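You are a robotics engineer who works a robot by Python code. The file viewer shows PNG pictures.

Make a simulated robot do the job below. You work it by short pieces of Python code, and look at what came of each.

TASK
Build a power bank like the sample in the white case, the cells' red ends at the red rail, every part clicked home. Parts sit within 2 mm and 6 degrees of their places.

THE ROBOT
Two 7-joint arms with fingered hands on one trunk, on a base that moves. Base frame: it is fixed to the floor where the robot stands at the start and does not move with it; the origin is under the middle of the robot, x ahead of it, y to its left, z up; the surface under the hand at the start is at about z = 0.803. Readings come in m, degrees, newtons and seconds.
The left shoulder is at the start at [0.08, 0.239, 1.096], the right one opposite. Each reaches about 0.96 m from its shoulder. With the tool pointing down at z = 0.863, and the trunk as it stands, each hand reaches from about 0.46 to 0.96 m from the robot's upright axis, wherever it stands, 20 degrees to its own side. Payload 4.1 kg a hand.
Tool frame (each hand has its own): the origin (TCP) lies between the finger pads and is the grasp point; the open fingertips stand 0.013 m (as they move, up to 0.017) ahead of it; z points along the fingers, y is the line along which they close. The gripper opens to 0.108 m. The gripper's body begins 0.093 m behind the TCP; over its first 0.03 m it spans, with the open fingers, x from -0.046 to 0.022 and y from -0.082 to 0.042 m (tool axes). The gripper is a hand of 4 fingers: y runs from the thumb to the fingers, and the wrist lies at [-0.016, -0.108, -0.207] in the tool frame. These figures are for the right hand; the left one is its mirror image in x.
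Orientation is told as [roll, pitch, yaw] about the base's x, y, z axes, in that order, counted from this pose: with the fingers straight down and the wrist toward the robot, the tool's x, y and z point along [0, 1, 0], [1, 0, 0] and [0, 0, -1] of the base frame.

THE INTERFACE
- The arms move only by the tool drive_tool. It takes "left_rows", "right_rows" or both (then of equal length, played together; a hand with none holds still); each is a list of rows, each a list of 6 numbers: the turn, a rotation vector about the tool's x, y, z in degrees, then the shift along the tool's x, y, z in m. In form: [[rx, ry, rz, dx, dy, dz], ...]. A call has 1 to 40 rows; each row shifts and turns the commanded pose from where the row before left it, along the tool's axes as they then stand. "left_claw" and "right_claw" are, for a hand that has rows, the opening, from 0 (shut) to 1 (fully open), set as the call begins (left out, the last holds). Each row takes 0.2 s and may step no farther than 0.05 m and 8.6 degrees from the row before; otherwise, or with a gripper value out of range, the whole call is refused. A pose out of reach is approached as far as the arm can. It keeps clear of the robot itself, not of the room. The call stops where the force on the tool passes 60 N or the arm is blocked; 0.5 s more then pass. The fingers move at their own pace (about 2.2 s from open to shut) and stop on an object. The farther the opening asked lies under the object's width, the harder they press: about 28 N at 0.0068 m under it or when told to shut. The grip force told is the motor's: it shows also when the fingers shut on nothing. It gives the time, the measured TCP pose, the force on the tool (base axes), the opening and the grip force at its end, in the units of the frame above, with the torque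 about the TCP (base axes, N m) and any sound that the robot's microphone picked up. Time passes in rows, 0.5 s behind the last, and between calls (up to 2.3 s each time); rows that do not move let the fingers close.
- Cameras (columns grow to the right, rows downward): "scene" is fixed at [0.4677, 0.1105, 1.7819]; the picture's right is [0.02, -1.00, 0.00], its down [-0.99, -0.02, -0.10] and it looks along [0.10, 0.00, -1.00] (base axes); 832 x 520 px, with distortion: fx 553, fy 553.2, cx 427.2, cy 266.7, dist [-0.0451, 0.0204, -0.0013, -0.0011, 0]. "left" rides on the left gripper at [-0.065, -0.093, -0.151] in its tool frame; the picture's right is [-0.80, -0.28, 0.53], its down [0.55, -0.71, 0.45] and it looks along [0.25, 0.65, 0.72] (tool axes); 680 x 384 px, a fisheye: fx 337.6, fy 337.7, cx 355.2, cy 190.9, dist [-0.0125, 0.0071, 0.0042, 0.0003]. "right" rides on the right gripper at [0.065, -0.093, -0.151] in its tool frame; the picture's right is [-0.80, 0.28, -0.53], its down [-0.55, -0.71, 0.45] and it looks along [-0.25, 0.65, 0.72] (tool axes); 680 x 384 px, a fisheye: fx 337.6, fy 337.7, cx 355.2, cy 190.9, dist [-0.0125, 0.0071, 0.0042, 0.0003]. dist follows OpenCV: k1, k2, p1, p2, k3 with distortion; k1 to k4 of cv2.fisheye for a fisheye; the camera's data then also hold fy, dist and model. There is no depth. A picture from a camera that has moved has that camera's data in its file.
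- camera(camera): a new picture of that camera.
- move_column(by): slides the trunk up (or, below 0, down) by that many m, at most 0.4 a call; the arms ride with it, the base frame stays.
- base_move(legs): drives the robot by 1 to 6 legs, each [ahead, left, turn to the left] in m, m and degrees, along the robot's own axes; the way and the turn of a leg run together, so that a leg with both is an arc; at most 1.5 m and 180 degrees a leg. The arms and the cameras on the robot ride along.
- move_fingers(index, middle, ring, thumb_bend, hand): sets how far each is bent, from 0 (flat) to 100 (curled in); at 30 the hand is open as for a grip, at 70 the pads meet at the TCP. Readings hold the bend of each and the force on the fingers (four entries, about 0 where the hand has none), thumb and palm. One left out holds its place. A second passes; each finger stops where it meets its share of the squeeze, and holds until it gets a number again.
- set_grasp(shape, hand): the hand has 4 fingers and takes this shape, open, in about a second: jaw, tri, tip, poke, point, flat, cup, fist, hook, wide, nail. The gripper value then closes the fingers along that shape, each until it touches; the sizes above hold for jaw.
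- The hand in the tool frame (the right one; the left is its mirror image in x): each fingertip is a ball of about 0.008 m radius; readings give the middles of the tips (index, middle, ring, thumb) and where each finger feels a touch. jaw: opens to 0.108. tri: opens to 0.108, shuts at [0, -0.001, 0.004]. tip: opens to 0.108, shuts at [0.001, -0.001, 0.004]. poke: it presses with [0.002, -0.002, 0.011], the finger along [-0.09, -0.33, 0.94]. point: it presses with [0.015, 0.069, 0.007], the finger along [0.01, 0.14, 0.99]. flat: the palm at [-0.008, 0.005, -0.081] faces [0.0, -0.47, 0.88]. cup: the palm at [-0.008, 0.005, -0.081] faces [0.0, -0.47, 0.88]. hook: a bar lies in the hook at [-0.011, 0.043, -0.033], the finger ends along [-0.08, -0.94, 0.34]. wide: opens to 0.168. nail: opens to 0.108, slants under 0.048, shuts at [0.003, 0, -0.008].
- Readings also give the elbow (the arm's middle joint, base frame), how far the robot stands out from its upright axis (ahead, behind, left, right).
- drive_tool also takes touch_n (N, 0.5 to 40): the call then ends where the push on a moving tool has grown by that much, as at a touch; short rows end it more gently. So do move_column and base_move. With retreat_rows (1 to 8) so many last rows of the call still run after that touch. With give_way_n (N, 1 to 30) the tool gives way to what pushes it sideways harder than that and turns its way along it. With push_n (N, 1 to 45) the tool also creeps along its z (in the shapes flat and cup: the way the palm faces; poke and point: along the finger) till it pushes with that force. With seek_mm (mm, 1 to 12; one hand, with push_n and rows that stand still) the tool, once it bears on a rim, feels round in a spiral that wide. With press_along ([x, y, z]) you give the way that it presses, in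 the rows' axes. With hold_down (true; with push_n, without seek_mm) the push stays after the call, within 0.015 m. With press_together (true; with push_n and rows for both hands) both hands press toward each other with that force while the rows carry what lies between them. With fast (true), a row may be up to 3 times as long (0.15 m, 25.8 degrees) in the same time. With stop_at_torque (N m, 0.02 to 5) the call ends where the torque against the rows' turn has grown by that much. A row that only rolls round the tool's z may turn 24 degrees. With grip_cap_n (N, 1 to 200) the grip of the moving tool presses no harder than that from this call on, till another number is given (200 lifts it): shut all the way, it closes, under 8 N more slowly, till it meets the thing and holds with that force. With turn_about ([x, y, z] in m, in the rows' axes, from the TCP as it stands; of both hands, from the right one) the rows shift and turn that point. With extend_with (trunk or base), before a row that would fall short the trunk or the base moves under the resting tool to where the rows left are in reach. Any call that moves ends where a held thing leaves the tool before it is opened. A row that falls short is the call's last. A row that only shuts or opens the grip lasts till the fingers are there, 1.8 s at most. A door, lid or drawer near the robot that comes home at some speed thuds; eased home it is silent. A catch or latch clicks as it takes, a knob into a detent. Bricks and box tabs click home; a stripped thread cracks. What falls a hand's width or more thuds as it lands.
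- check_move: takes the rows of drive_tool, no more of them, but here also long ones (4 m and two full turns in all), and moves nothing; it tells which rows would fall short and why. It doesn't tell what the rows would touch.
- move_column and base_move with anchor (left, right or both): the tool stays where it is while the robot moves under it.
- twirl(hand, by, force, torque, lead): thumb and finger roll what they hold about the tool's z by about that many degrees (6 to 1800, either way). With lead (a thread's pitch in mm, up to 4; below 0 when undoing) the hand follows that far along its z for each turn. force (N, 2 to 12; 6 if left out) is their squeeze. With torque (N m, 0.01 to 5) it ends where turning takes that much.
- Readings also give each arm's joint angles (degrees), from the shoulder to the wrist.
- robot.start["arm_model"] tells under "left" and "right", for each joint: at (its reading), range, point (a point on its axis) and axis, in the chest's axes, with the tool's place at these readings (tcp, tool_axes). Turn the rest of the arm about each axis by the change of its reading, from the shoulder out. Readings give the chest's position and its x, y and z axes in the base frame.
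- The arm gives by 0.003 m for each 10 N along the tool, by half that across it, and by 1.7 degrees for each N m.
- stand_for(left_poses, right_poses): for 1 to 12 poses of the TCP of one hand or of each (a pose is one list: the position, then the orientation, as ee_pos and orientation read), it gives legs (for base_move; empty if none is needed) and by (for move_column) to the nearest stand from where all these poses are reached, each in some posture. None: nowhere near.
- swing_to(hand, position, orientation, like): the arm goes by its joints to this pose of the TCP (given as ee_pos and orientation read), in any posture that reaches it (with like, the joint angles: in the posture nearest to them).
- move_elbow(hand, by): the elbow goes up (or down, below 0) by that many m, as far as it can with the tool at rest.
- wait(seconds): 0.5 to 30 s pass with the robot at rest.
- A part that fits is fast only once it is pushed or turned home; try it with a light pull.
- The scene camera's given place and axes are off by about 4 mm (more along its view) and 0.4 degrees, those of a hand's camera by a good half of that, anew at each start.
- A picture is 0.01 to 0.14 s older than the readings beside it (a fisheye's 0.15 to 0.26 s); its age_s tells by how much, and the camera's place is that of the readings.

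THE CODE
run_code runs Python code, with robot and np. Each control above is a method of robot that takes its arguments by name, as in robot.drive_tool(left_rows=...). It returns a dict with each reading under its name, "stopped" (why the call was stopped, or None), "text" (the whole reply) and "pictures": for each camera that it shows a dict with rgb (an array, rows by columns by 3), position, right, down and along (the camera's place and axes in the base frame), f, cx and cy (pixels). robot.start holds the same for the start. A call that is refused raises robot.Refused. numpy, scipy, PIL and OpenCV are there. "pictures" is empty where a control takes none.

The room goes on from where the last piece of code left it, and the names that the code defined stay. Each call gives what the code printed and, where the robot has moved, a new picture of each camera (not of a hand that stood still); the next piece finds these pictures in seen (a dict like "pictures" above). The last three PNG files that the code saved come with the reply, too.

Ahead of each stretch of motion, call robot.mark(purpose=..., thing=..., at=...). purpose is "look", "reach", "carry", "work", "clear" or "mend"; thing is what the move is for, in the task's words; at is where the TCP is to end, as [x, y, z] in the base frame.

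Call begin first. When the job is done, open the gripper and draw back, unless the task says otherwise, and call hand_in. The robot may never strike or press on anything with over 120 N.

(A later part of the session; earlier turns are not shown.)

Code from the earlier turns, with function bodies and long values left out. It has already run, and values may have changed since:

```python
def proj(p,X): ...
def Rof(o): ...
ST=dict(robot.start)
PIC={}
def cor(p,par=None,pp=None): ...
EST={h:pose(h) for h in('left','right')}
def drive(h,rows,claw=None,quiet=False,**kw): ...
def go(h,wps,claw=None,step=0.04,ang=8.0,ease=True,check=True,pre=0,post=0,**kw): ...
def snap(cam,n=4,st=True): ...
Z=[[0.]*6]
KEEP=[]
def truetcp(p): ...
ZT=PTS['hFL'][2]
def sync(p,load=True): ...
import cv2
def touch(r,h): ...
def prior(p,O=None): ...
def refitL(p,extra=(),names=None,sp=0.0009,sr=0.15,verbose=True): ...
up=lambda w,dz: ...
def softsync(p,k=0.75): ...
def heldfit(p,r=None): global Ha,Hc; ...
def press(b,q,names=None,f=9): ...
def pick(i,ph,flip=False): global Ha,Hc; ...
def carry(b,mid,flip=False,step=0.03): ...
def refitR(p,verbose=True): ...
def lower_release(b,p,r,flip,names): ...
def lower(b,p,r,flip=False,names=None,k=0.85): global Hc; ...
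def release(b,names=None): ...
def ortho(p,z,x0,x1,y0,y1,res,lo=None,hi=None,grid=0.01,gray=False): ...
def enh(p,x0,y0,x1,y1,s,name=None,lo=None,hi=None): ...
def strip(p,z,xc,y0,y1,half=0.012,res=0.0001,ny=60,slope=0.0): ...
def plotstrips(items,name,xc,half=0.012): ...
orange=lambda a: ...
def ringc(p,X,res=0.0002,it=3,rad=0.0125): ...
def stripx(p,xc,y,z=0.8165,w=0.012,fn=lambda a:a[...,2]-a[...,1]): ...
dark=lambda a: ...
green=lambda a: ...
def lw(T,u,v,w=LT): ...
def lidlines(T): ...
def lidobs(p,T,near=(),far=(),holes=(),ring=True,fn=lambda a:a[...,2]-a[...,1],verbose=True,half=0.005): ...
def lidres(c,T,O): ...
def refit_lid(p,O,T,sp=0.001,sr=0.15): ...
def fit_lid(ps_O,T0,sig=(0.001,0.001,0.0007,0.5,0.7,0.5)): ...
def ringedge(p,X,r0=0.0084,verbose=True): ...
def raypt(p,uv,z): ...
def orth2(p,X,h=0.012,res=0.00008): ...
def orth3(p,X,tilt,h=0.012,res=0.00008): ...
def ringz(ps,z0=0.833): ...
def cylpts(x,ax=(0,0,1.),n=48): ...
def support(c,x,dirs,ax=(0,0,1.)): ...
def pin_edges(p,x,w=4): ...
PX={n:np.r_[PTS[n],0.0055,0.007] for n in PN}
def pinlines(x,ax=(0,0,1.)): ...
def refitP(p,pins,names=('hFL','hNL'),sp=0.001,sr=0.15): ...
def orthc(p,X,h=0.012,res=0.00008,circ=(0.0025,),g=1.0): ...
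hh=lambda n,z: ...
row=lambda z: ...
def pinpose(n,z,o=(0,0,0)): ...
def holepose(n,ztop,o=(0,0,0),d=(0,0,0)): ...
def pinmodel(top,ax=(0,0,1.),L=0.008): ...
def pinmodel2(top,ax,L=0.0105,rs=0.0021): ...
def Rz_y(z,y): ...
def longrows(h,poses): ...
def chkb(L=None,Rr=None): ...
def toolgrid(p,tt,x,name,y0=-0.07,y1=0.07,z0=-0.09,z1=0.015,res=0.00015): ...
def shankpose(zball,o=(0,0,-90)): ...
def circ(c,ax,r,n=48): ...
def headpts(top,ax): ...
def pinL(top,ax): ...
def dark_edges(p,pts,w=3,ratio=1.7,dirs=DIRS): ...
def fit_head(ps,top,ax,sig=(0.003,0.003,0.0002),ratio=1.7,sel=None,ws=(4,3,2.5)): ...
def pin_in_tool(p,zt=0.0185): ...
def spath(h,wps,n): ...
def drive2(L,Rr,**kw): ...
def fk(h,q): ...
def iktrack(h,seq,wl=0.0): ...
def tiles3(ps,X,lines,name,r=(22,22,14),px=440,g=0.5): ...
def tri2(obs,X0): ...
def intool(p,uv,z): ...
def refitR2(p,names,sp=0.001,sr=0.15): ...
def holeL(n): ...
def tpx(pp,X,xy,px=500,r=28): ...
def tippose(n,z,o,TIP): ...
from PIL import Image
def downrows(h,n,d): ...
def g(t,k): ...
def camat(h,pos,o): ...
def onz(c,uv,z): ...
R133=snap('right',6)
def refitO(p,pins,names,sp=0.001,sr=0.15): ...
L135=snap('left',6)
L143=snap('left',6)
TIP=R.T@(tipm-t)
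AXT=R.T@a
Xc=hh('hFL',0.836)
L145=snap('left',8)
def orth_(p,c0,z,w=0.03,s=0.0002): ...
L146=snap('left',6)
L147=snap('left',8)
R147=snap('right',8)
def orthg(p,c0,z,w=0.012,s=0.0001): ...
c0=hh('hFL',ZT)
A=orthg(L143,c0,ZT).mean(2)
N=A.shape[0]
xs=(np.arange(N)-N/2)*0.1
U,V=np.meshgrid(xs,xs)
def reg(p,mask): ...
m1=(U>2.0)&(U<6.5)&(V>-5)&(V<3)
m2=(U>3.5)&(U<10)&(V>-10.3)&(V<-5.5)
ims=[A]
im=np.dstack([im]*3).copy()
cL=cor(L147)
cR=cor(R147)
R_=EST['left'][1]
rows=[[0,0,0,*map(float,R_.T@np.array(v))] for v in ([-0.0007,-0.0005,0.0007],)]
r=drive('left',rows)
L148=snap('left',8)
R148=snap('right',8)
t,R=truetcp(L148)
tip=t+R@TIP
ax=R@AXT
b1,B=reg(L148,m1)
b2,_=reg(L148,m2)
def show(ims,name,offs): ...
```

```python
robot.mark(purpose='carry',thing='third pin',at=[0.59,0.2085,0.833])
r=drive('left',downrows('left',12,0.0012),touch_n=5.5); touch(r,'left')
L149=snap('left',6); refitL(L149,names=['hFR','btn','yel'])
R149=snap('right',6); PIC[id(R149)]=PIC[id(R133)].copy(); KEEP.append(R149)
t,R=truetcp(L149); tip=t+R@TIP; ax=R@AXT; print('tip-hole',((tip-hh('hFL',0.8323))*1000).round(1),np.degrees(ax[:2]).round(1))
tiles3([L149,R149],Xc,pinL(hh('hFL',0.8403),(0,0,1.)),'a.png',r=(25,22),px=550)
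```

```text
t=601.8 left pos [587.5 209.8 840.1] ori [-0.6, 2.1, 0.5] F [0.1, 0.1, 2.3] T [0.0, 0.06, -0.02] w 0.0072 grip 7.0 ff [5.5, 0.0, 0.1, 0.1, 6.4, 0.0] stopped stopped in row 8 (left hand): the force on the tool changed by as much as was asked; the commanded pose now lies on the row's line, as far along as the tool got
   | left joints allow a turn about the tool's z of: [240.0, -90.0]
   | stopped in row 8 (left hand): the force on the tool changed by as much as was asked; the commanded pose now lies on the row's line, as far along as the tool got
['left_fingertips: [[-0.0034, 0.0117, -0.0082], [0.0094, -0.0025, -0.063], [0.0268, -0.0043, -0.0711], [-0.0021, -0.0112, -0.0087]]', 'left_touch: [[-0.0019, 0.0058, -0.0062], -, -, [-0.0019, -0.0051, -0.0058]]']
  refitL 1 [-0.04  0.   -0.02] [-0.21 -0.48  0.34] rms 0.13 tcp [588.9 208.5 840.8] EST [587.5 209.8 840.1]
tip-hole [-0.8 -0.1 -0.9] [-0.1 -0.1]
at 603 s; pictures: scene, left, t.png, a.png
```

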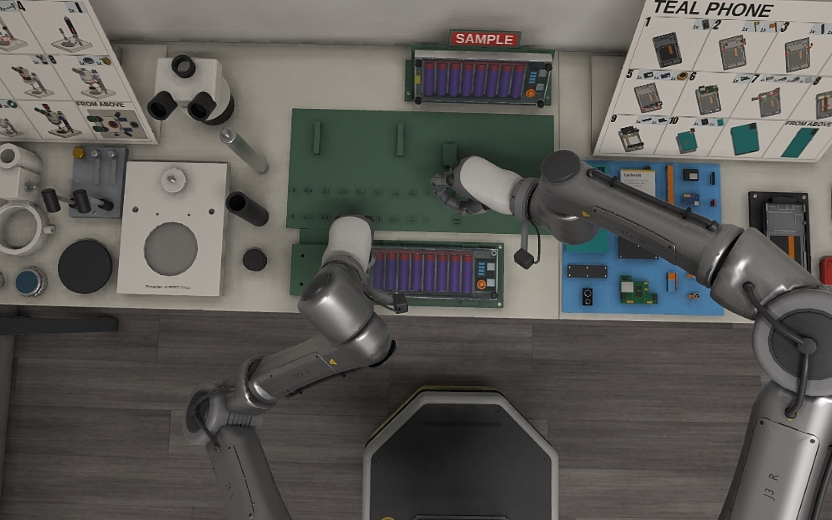

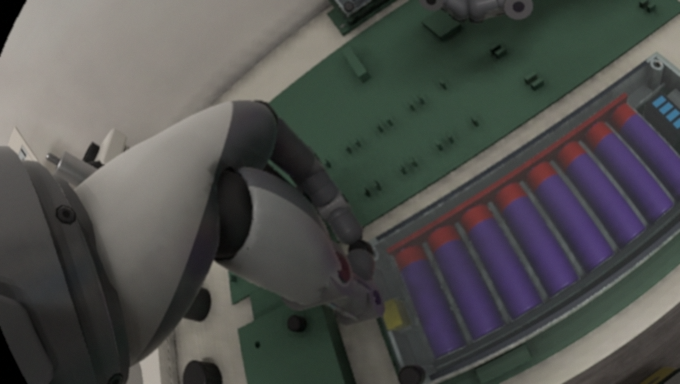

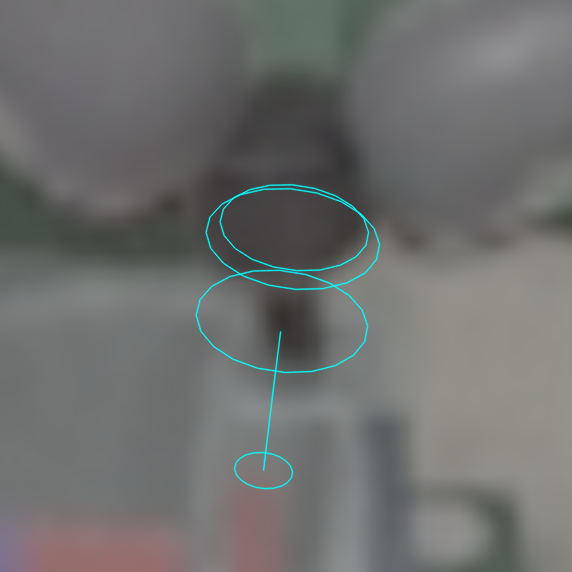

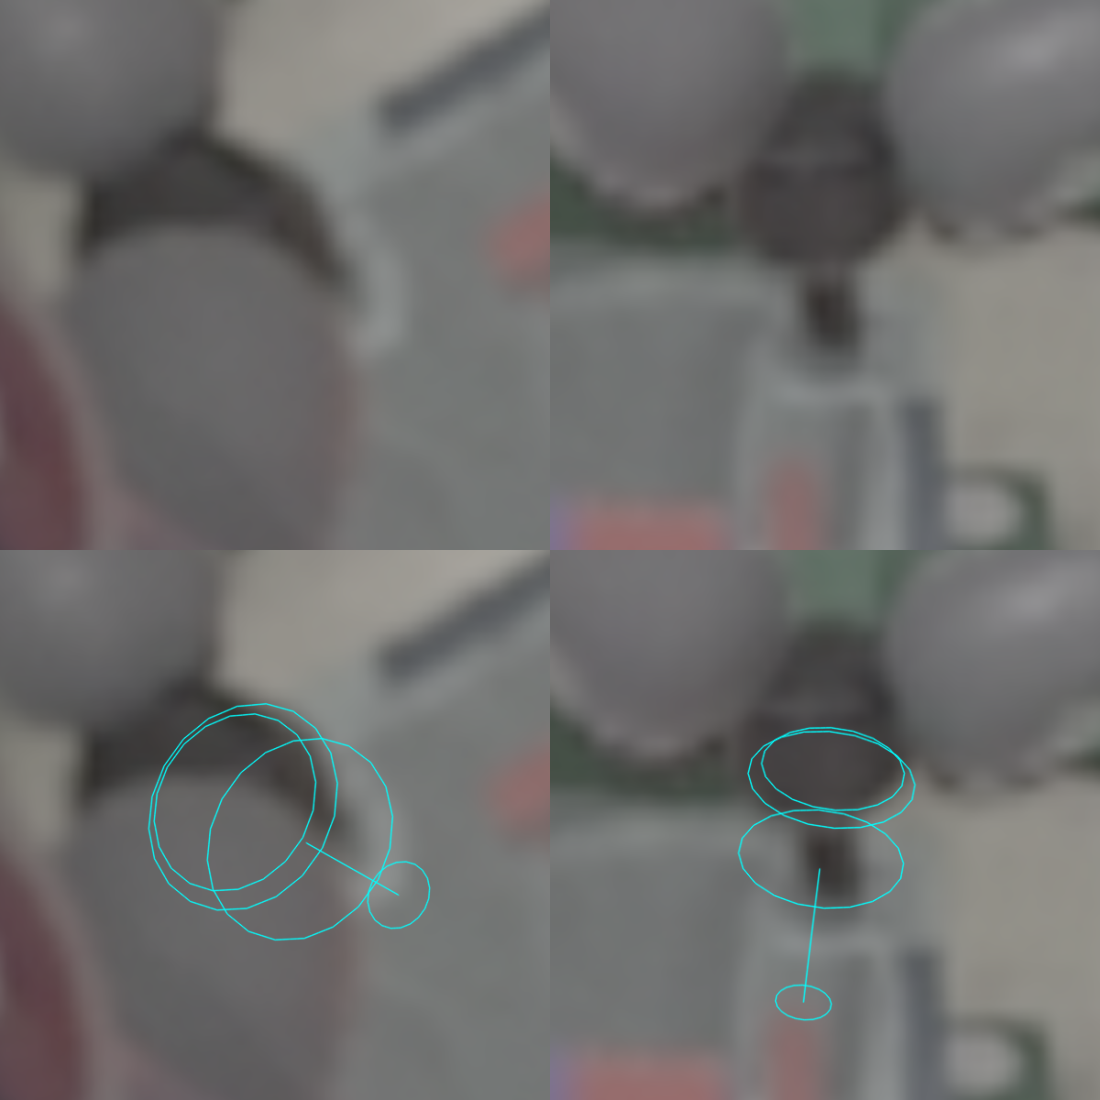

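```python
robot.mark(purpose='mend',thing='third pin',at=[0.5908,0.2083,0.840])
R_=EST['left'][1]
rows=[[0,0,0,*map(float,R_.T@np.array(v))] for v in ([0.0008,-0.0001,0.0002],[0.0008,-0.0002,0],[0.0007,-0.0001,0])]
r=drive('left',rows); touch(r,'left')
L150=snap('left',6); refitL(L150,names=['hFR','btn','yel'])
R150=snap('right',8); PIC[id(R150)]=PIC[id(R133)].copy(); KEEP.append(R150)
tiles3([L150,R150],Xc,pinL(hh('hFL',0.847),(0,0,1.)),'a.png',r=(25,22),px=550)
```

```text
t=603.9 left pos [590.2 209.3 841.3] ori [-0.6, 2.2, 0.5] F [-1.8, 0.0, 3.4] T [-0.03, 0.03, 0.03] w 0.0085 grip 5.3 ff [3.4, 0.0, 0.1, 0.0, 6.5, 0.0] stopped None
   | left joints allow a turn about the tool's z of: [240.0, -90.0]
['left_fingertips: [[-0.0034, 0.0117, -0.0082], [0.0086, -0.004, -0.0617], [0.0272, -0.0052, -0.068], [-0.0021, -0.0112, -0.0087]]', 'left_touch: [[-0.0035, 0.0062, -0.0069], -, -, [-0.0012, -0.0056, -0.0065]]']
  refitL 1 [ 0.03  0.   -0.06] [-0.58  0.02 -0.32] rms 0.13 tcp [590.9 208.2 841.5] EST [589.8 209.4 840.3]
at 605 s; pictures: scene, t.png, a.png
```

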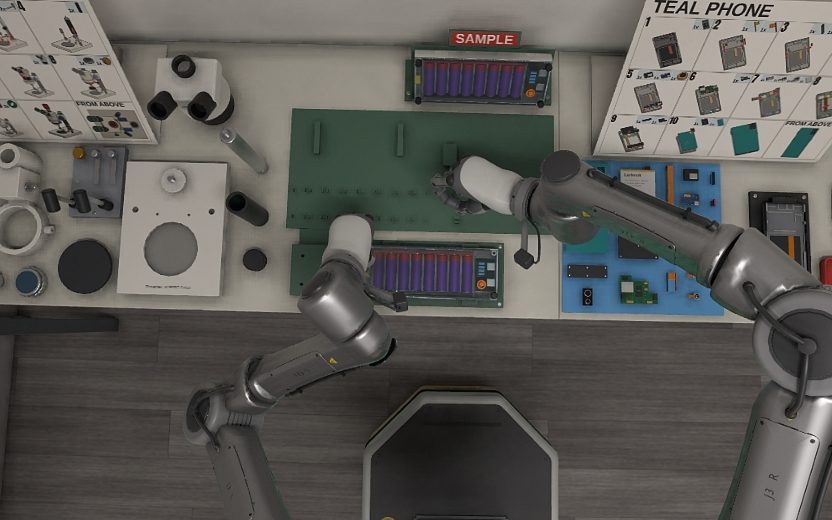

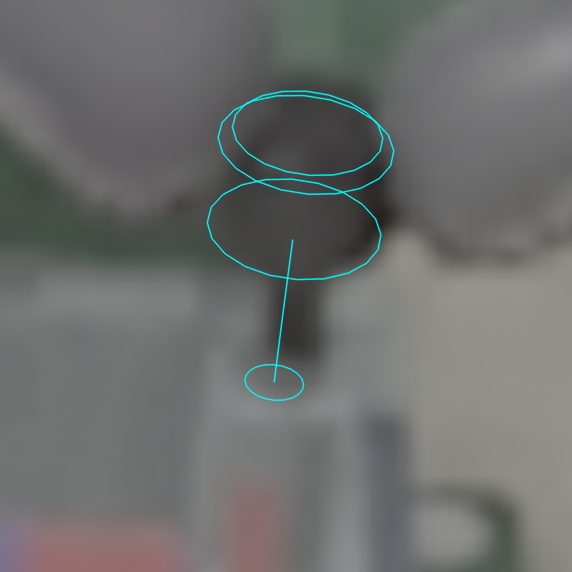

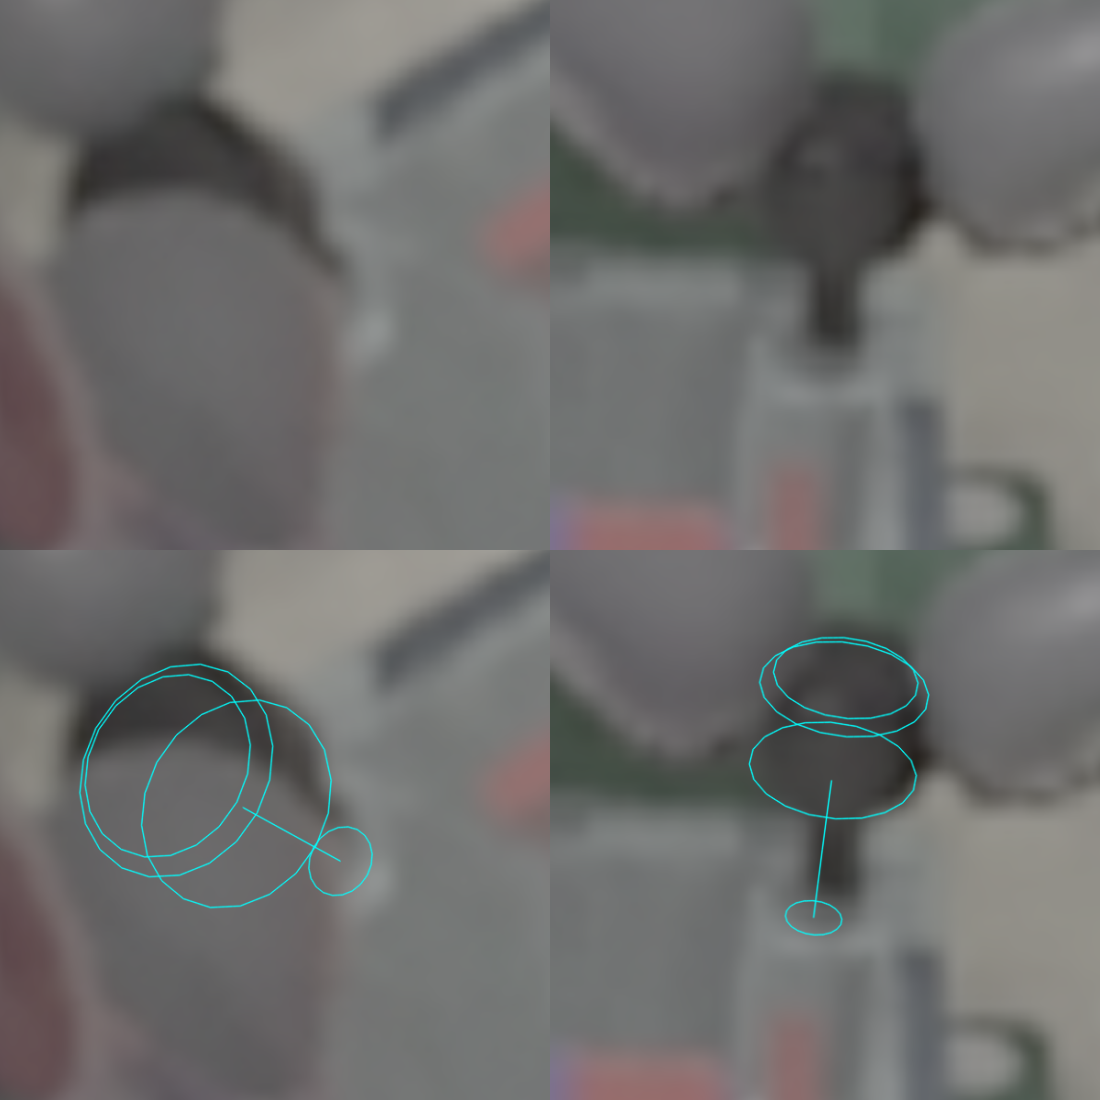

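```python
R_=EST['left'][1]
rows=[[0,0,0,*map(float,R_.T@np.array(v))] for v in ([-0.0003,0,0.0018],[-0.0008,0,0.0014],[-0.0005,0,0])]
r=drive('left',rows); touch(r,'left')
L151=snap('left',6); refitL(L151,names=['hFR','btn','yel'])
R151=snap('right',8); PIC[id(R151)]=PIC[id(R133)].copy(); KEEP.append(R151)
tiles3([L151,R151],Xc,holeL('hFL'),'a.png',r=(25,22),px=550)
print(robot.wait(seconds=0.5)['left_mean force'])
```

```text
t=606.1 left pos [589.2 208.6 841.3] ori [-0.6, 2.2, 0.5] F [0.7, 0.8, -0.7] T [-0.01, 0.04, 0.0] w 0.001 grip 6.6 ff [0.0, 0.0, 0.1, 0.0, 0.1, 0.0] stopped stopped in row 3 (left hand): the held thing left the tool; the commanded pose is now the measured one
   | left joints allow a turn about the tool's z of: [240.0, -90.0]
   | stopped in row 3 (left hand): the held thing left the tool; the commanded pose is now the measured one
['left_fingertips: [[-0.004, 0.007, -0.0088], [0.0087, -0.0017, -0.0623], [0.0268, -0.0048, -0.0698], [-0.0031, -0.0047, -0.0102]]']
  refitL 1 [-0.04  0.   -0.06] [-0.57 -0.65  0.33] rms 0.2 tcp [591.2 208.4 842.4] EST [589.2 208.6 841.3]
[-0.05, 0.01, 0.11]
at 608 s; pictures: scene, left, t.png, a.png
```

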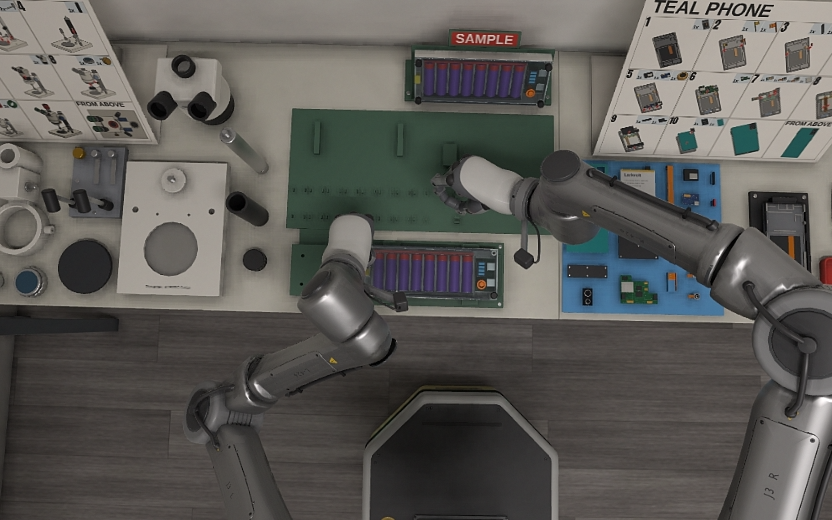

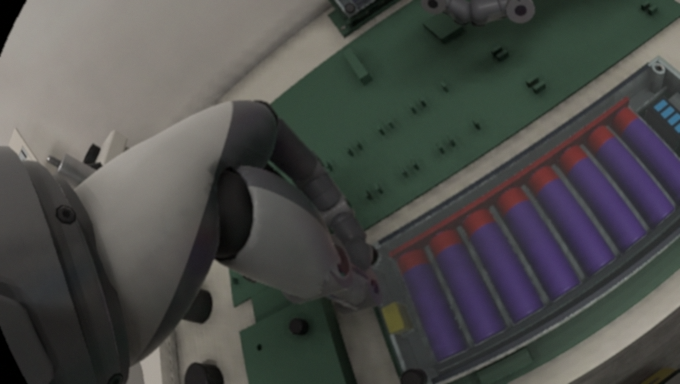

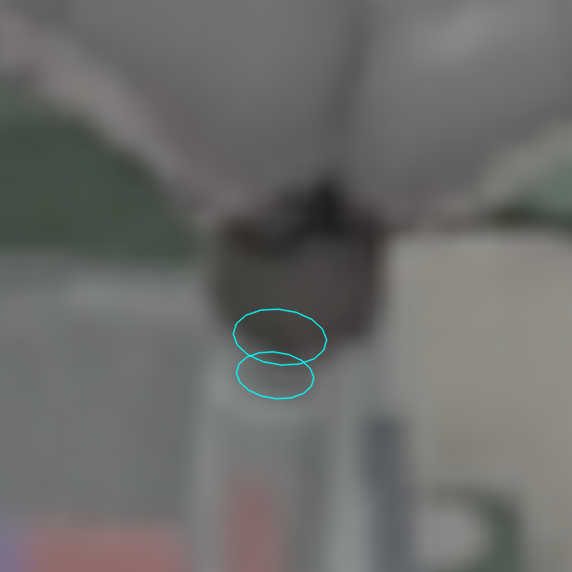

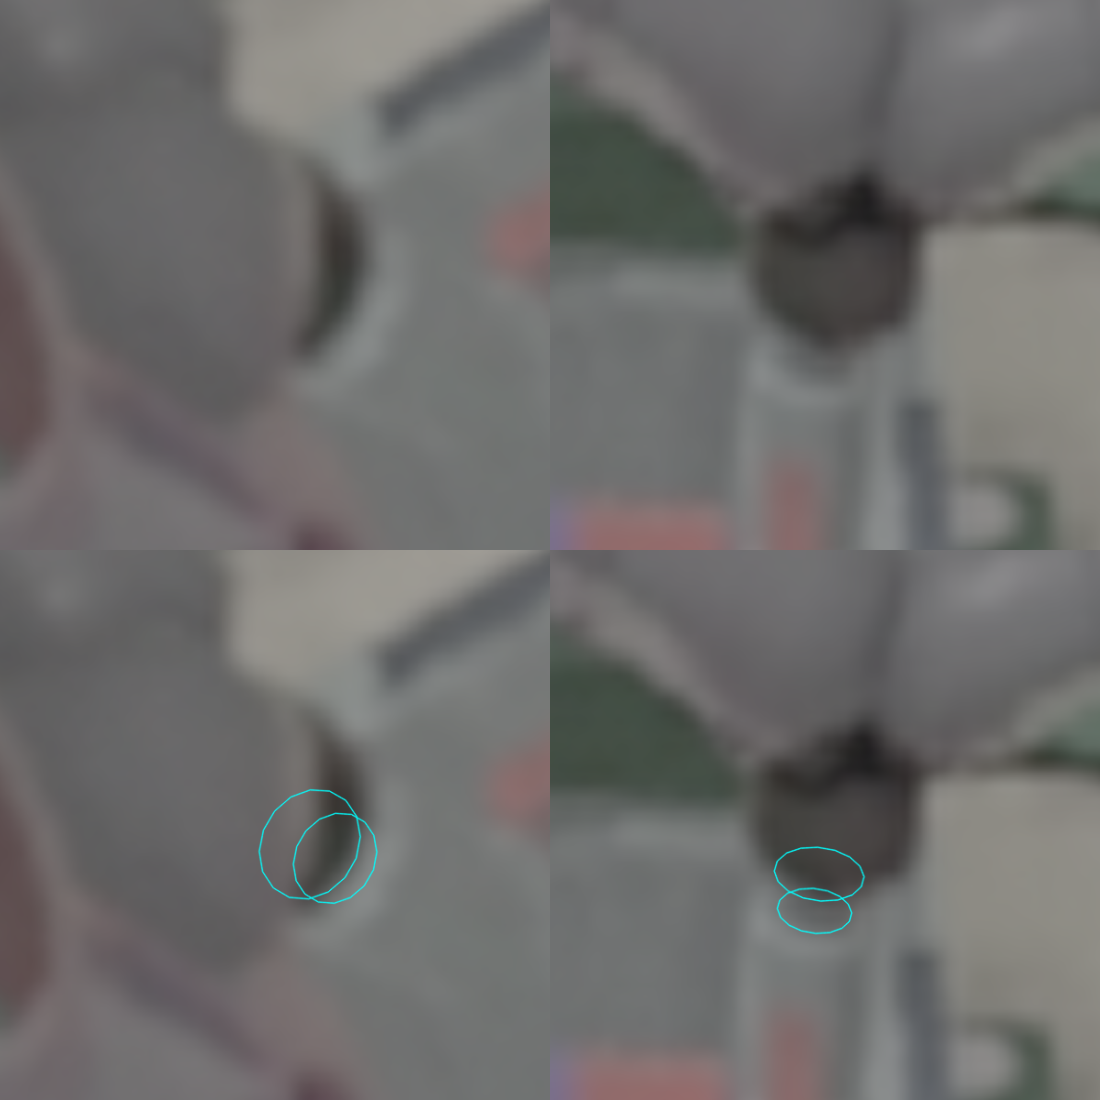

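```python
robot.mark(purpose='work',thing='third pin',at=[0.5902,0.209,0.840])
R_=EST['left'][1]
rows=[[0,0,0,*map(float,R_.T@np.array([-0.001,0.0005,0.0]))]]+downrows('left',7,0.0012)
r=drive('left',rows,touch_n=18,grip_cap_n=8); touch(r,'left')
R152=snap('right',6); PIC[id(R152)]=PIC[id(R133)].copy(); KEEP.append(R152)
L152=snap('left',4); refitL(L152,names=['hFR','btn','yel'])
tiles3([L152,R152],hh('hFL',0.838),pinL(hh('hFL',0.8403),(0,0,1.)),'a.png',r=(30,28),px=550)
```

```text
t=609.8 left pos [588.2 210.3 839.4] ori [-0.8, 1.9, 0.5] F [-0.6, 1.5, 12.4] T [-0.08, 0.03, -0.02] w 0.0 grip 8.1 ff [0.1, 0.0, 0.1, 0.0, 0.0, 0.0] stopped None
   | left joints allow a turn about the tool's z of: [240.0, -20.0]
   | heard: snap
['left_fingertips: [[-0.0042, 0.0058, -0.0089], [0.0096, -0.0028, -0.0625], [0.0264, -0.0037, -0.0707], [-0.0026, -0.0054, -0.0104]]', 'heard: snap']
  refitL 1 [-0.05 -0.    0.03] [ 0.28 -0.28  0.41] rms 0.11 tcp [589.7 208.7 840.1] EST [588.2 209.1 832.9]
at 611 s; pictures: scene, t.png, a.png
```

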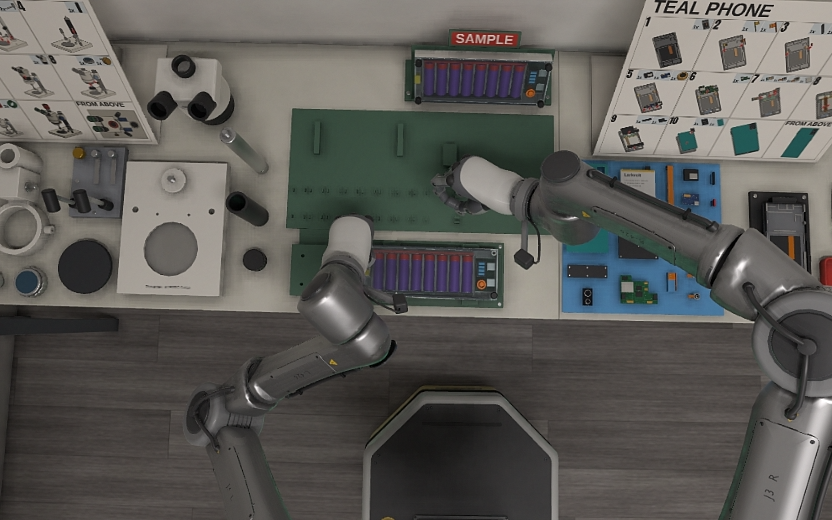

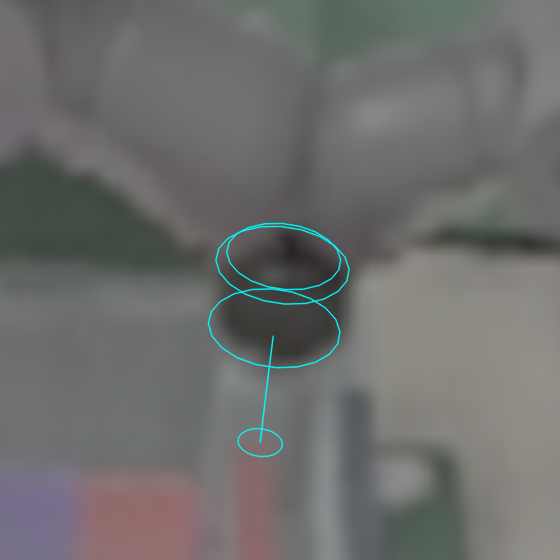

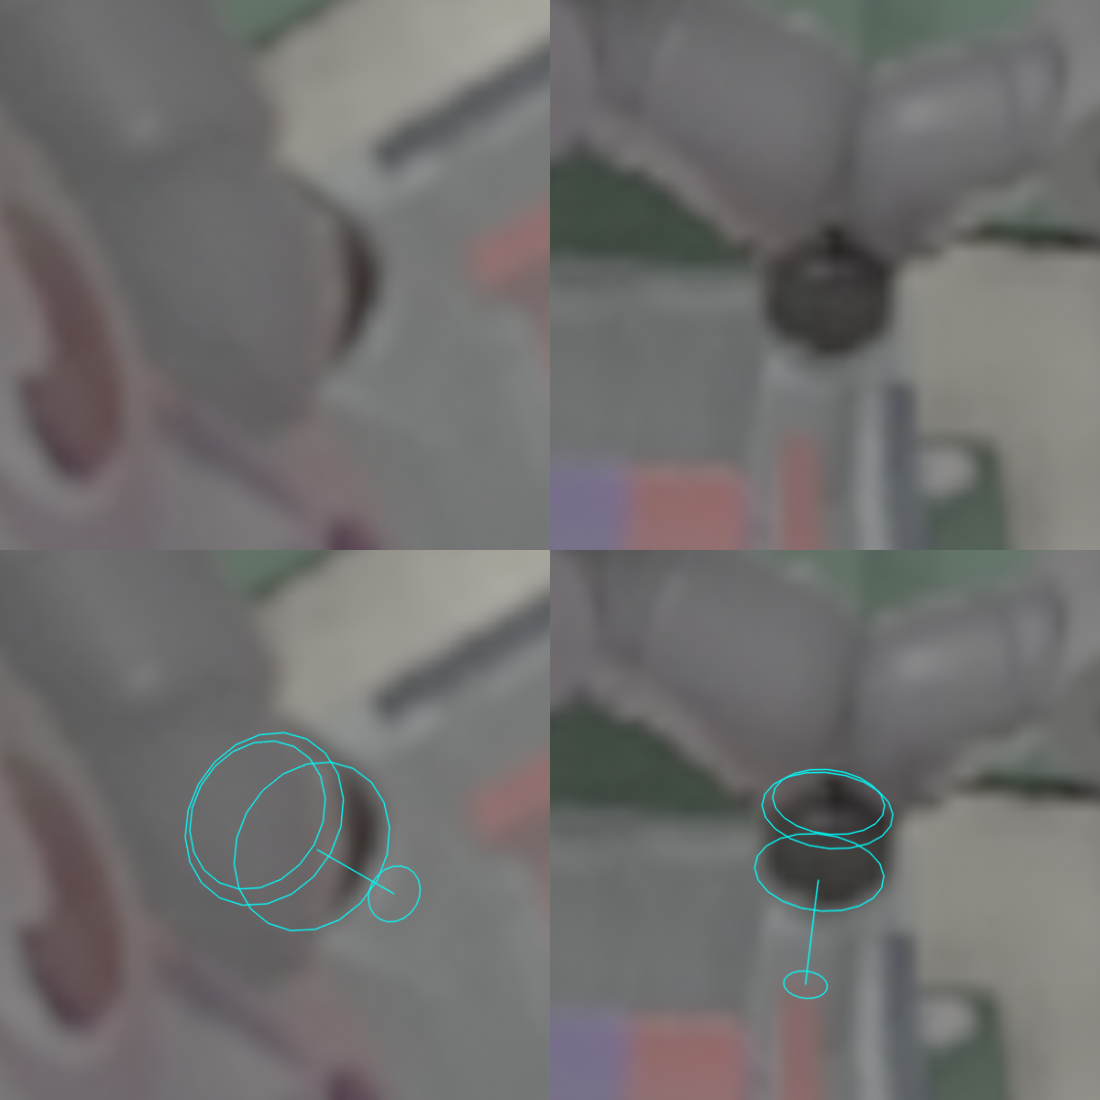

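```python
PH=np.array([-0.0027,0.0007])
t,R=truetcp(L152); EST['left']=(t-[0,0,0.0058],R)
tp,to=pinpose('pin2',0.824,(0,0,0))
robot.mark(purpose='reach',thing='fourth pin',at=[round(float(v),4) for v in pinpose('pin2',0.815)[0]])
p0,R0=EST['left']
rows,sq=spath('left',[(p0+[0.0,0.002,0.017],R0,0.2),(np.array([0.584,0.245,0.856]),Rof((0,1,0)),0.52),(tp+[0.0003,-0.002,0.013],Rof(to),0.82),(tp,Rof(to),1.0)],11)
print(np.round([np.linalg.norm(w[3:]) for w in rows],3), robot.check_move(left_rows=rows)['text'][:22])
r=drive('left',rows,claw=0.2)
L153=snap('left',5); refitP(L153,['pin2'],names=None)
t,R=truetcp(L153); print('pin in tool',(R.T@(PX['pin2'][:3]-t)*1000).round(1))
R153=snap('right',5); PIC[id(R153)]=PIC[id(R133)].copy(); KEEP.append(R153)
ln=pinlines(PX['pin2'])
tiles3([L153,R153],PX['pin2'][:3],ln,'a.png',r=(40,35),px=500)
```

```text
[0.005 0.008 0.005 0.011 0.015 0.014 0.017 0.015 0.008 0.006 0.002] every row is in reach

t=613.4 left pos [577.3 282.1 823.1] ori [0.1, 0.6, -0.3] F [-0.2, 0.3, 0.1] T [0.0, 0.01, 0.0] w 0.0218 grip 0.1 ff [0.1, 0.0, 0.1, 0.0, 0.1, 0.0] stopped None
   | left joints allow a turn about the tool's z of: [240.0, -30.0]
  refitP [22] 0 [-0.  0.  0.] [-0.03 -0.59 -0.19] rms 0.15 tcp [578.6 280.2 823.5] [ 0.2  0.7 -0.3] EST [578.2 280.5 824. ]
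pin in tool [-2.4  0.3 -0. ]
at 614 s; pictures: scene, left, t.png, a.png
```

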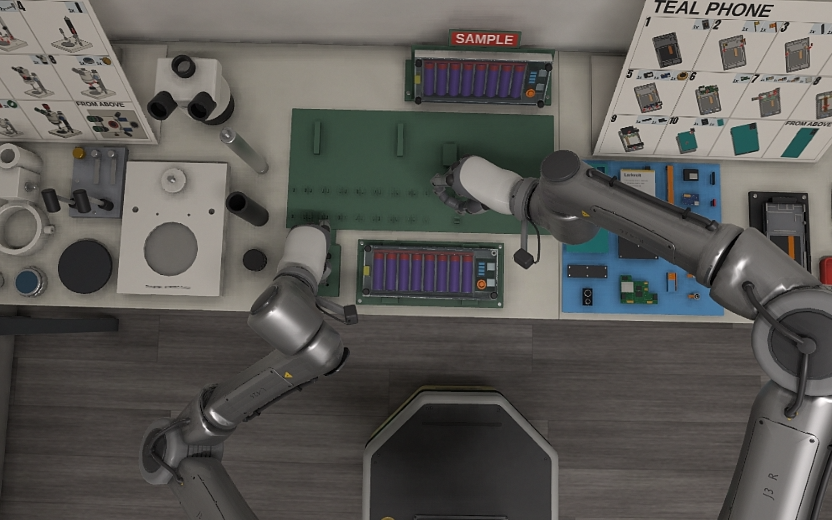

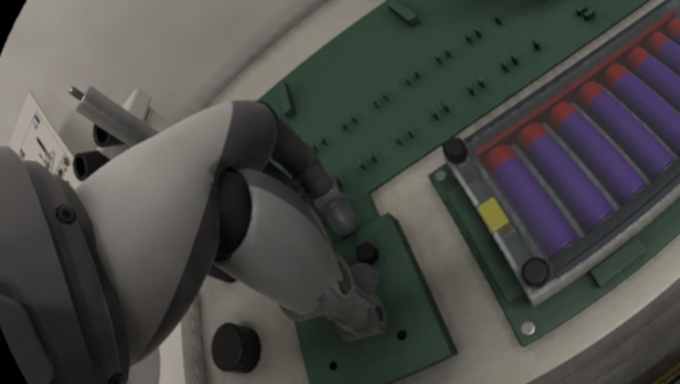

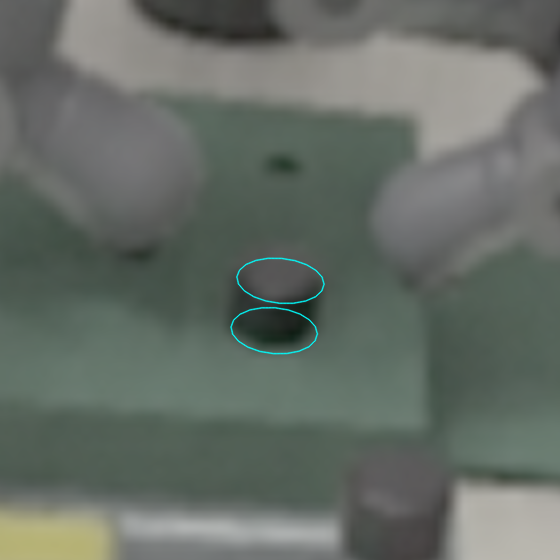

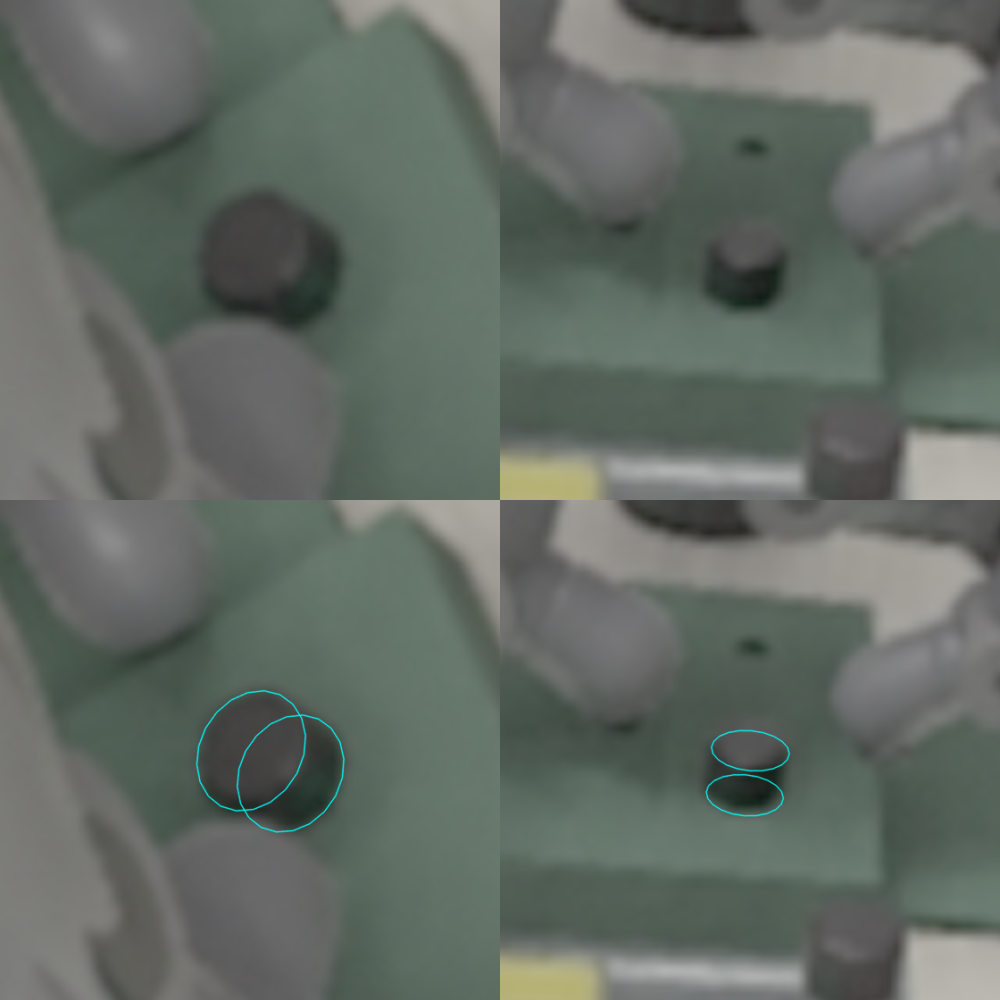

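```python
sync(L153,load=False)
tp,to=pinpose('pin2',0.8168,(0,-0.7,0))
r=go('left',[(tp,to)],step=0.003,touch_n=3)
r=drive('left',Z*3,push_n=6); touch(r,'left')
r=drive('left',Z*4,claw=0,push_n=6,grip_cap_n=7.5); touch(r,'left')
L154=snap('left',4); PIC[id(L154)]=prior(L154); KEEP.append(L154)
t,R=truetcp(L154); print('pin in tool',(R.T@(PX['pin2'][:3]-t)*1000).round(1), ST['left_ft_force'],ST['left_finger forces'])
R154=snap('right',4); PIC[id(R154)]=PIC[id(R133)].copy(); KEEP.append(R154)
tiles3([L154,R154],PX['pin2'][:3],ln,'a.png',r=(40,35),px=500)
```

```text
t=615.6 left pos [577.6 280.1 817.4] ori [-0.1, -1.1, 0.2] F [-0.2, -0.1, -0.1] T [0.0, 0.01, -0.03] w 0.0218 grip 0.1 ff [0.0, 0.0, 0.0, 0.1, 0.1, 0.1] stopped None
   | left joints allow a turn about the tool's z of: [240.0, -30.0]
t=616.4 left pos [578.1 281.8 814.3] ori [-0.2, -1.3, 0.2] F [0.3, 0.2, 6.2] T [-0.04, -0.01, 0.01] w 0.0229 grip 0.0 ff [3.6, 0.0, 0.0, 0.1, 2.9, 0.0] stopped None
   | left joints allow a turn about the tool's z of: [240.0, -40.0]
['left_fingertips: [[-0.0016, 0.0193, -0.0086], [0.0106, -0.0053, -0.0515], [0.0272, -0.0085, -0.0599], [-0.0001, -0.0196, -0.0093]]', 'left_touch: [[-0.0057, 0.0162, 0.0018], -, -, [-0.0061, -0.0146, 0.0]]']
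t=617.7 left pos [577.1 282.  814.4] ori [-0.2, -1.2, 0.3] F [-0.3, 2.7, 5.1] T [-0.08, -0.02, -0.04] w 0.0096 grip 7.5 ff [5.8, 0.1, 0.0, 0.1, 5.2, 0.1] stopped None
   | left joints allow a turn about the tool's z of: [240.0, -40.0]
['left_fingertips: [[-0.0025, 0.0115, -0.008], [0.0092, -0.0041, -0.0524], [0.0281, -0.0081, -0.0605], [-0.0008, -0.0126, -0.0092]]', 'left_touch: [[-0.0054, 0.007, -0.0052], -, -, [-0.0038, -0.0066, -0.0047]]']
pin in tool [-2.7  0.4 -8.9] [0.3, 2.3, 5.2] [10.3, 0.0, 0.1, 0.0, 7.3, 0.0]
at 619 s; pictures: scene, left, t.png, a.png
```

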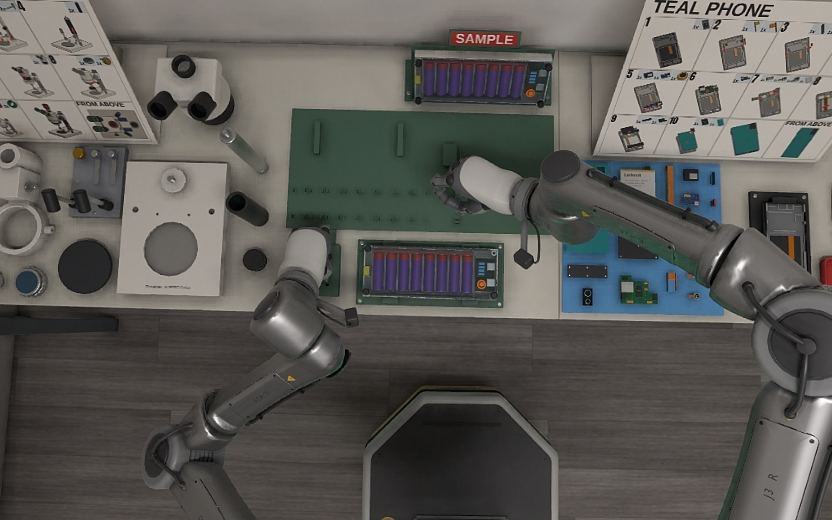

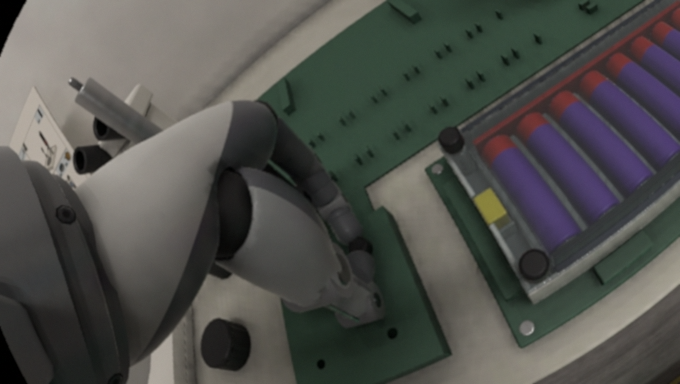

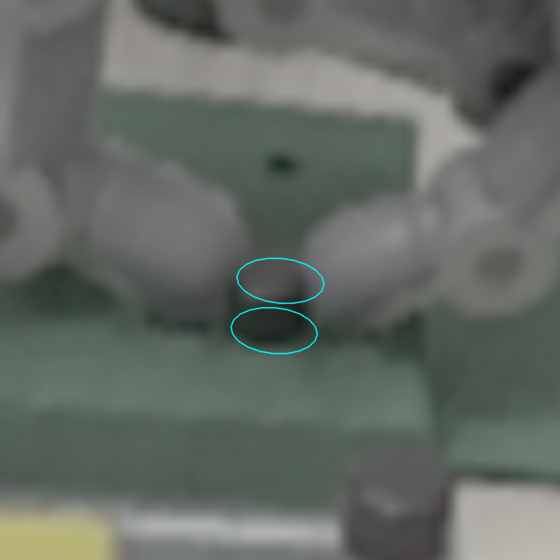

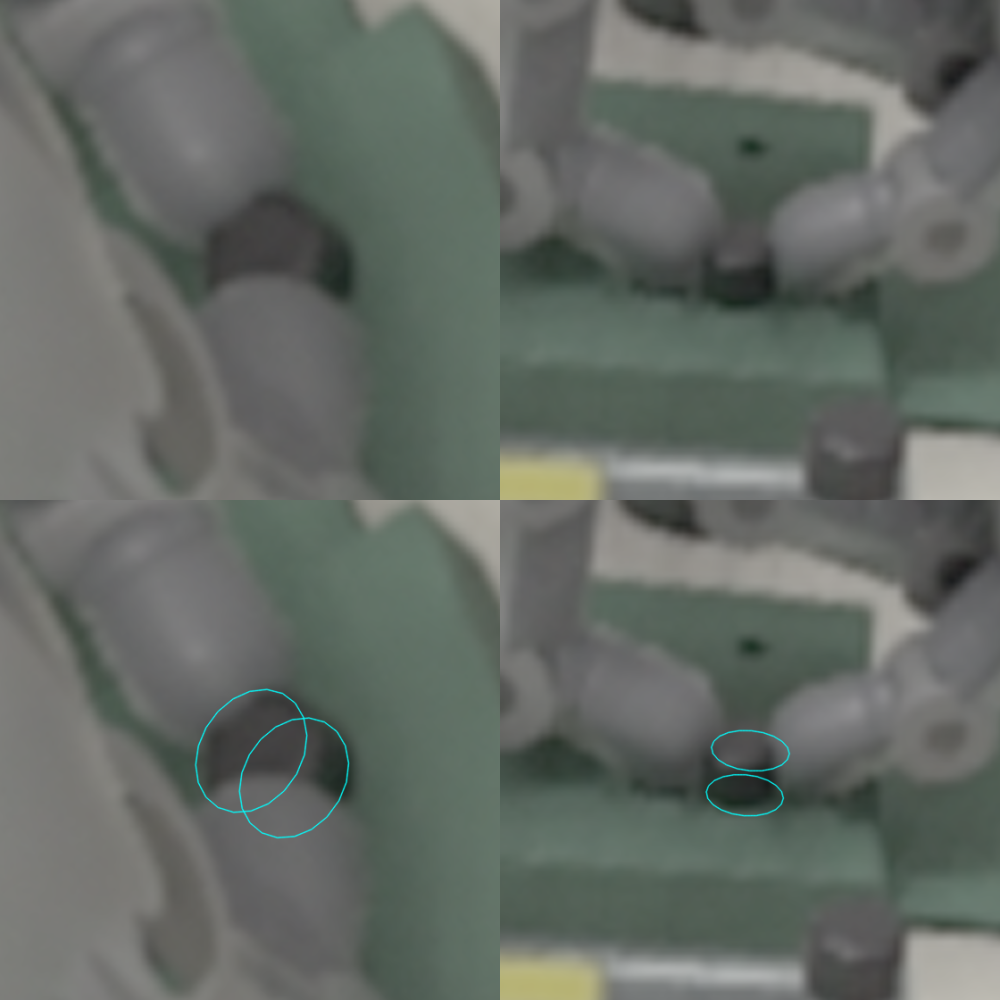

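```python
robot.mark(purpose='carry',thing='fourth pin',at=[0.578,0.281,0.852])
r=drive('left',downrows('left',3,-0.002)+downrows('left',3,-0.004)+downrows('left',2,-0.008)+downrows('left',1,-0.005)); touch(r,'left')
L155=snap('left',6); PIC[id(L155)]=prior(L155); KEEP.append(L155)
R155=snap('right',6); PIC[id(R155)]=PIC[id(R133)].copy(); KEEP.append(R155)
t,R=truetcp(L155); top=t+R@np.array([-0.0025,0.0,-0.009])
print(ST['left_finger forces'])
Xc=top-[0,0,0.008]
tiles3([L155,R155],Xc,pinL(top,(0,0,1.)),'a.png',r=(28,20),px=550)
```

```text
t=621.0 left pos [577.5 281.5 851.9] ori [-0.1, -1.1, 0.3] F [0.2, 0.1, 0.1] T [-0.02, -0.02, -0.02] w 0.0077 grip 7.5 ff [5.6, 0.1, 0.0, 0.1, 5.5, 0.0] stopped None
   | left joints allow a turn about the tool's z of: [240.0, -90.0]
['left_fingertips: [[-0.0025, 0.0115, -0.008], [0.0098, -0.0026, -0.0639], [0.0276, -0.0047, -0.0705], [-0.0022, -0.0116, -0.0089]]', 'left_touch: [[-0.0044, 0.006, -0.0071], -, -, [-0.0025, -0.0065, -0.0082]]']
[5.5, 0.0, 0.0, 0.0, 5.5, 0.0]
at 622 s; pictures: scene, left, t.png, a.png
```

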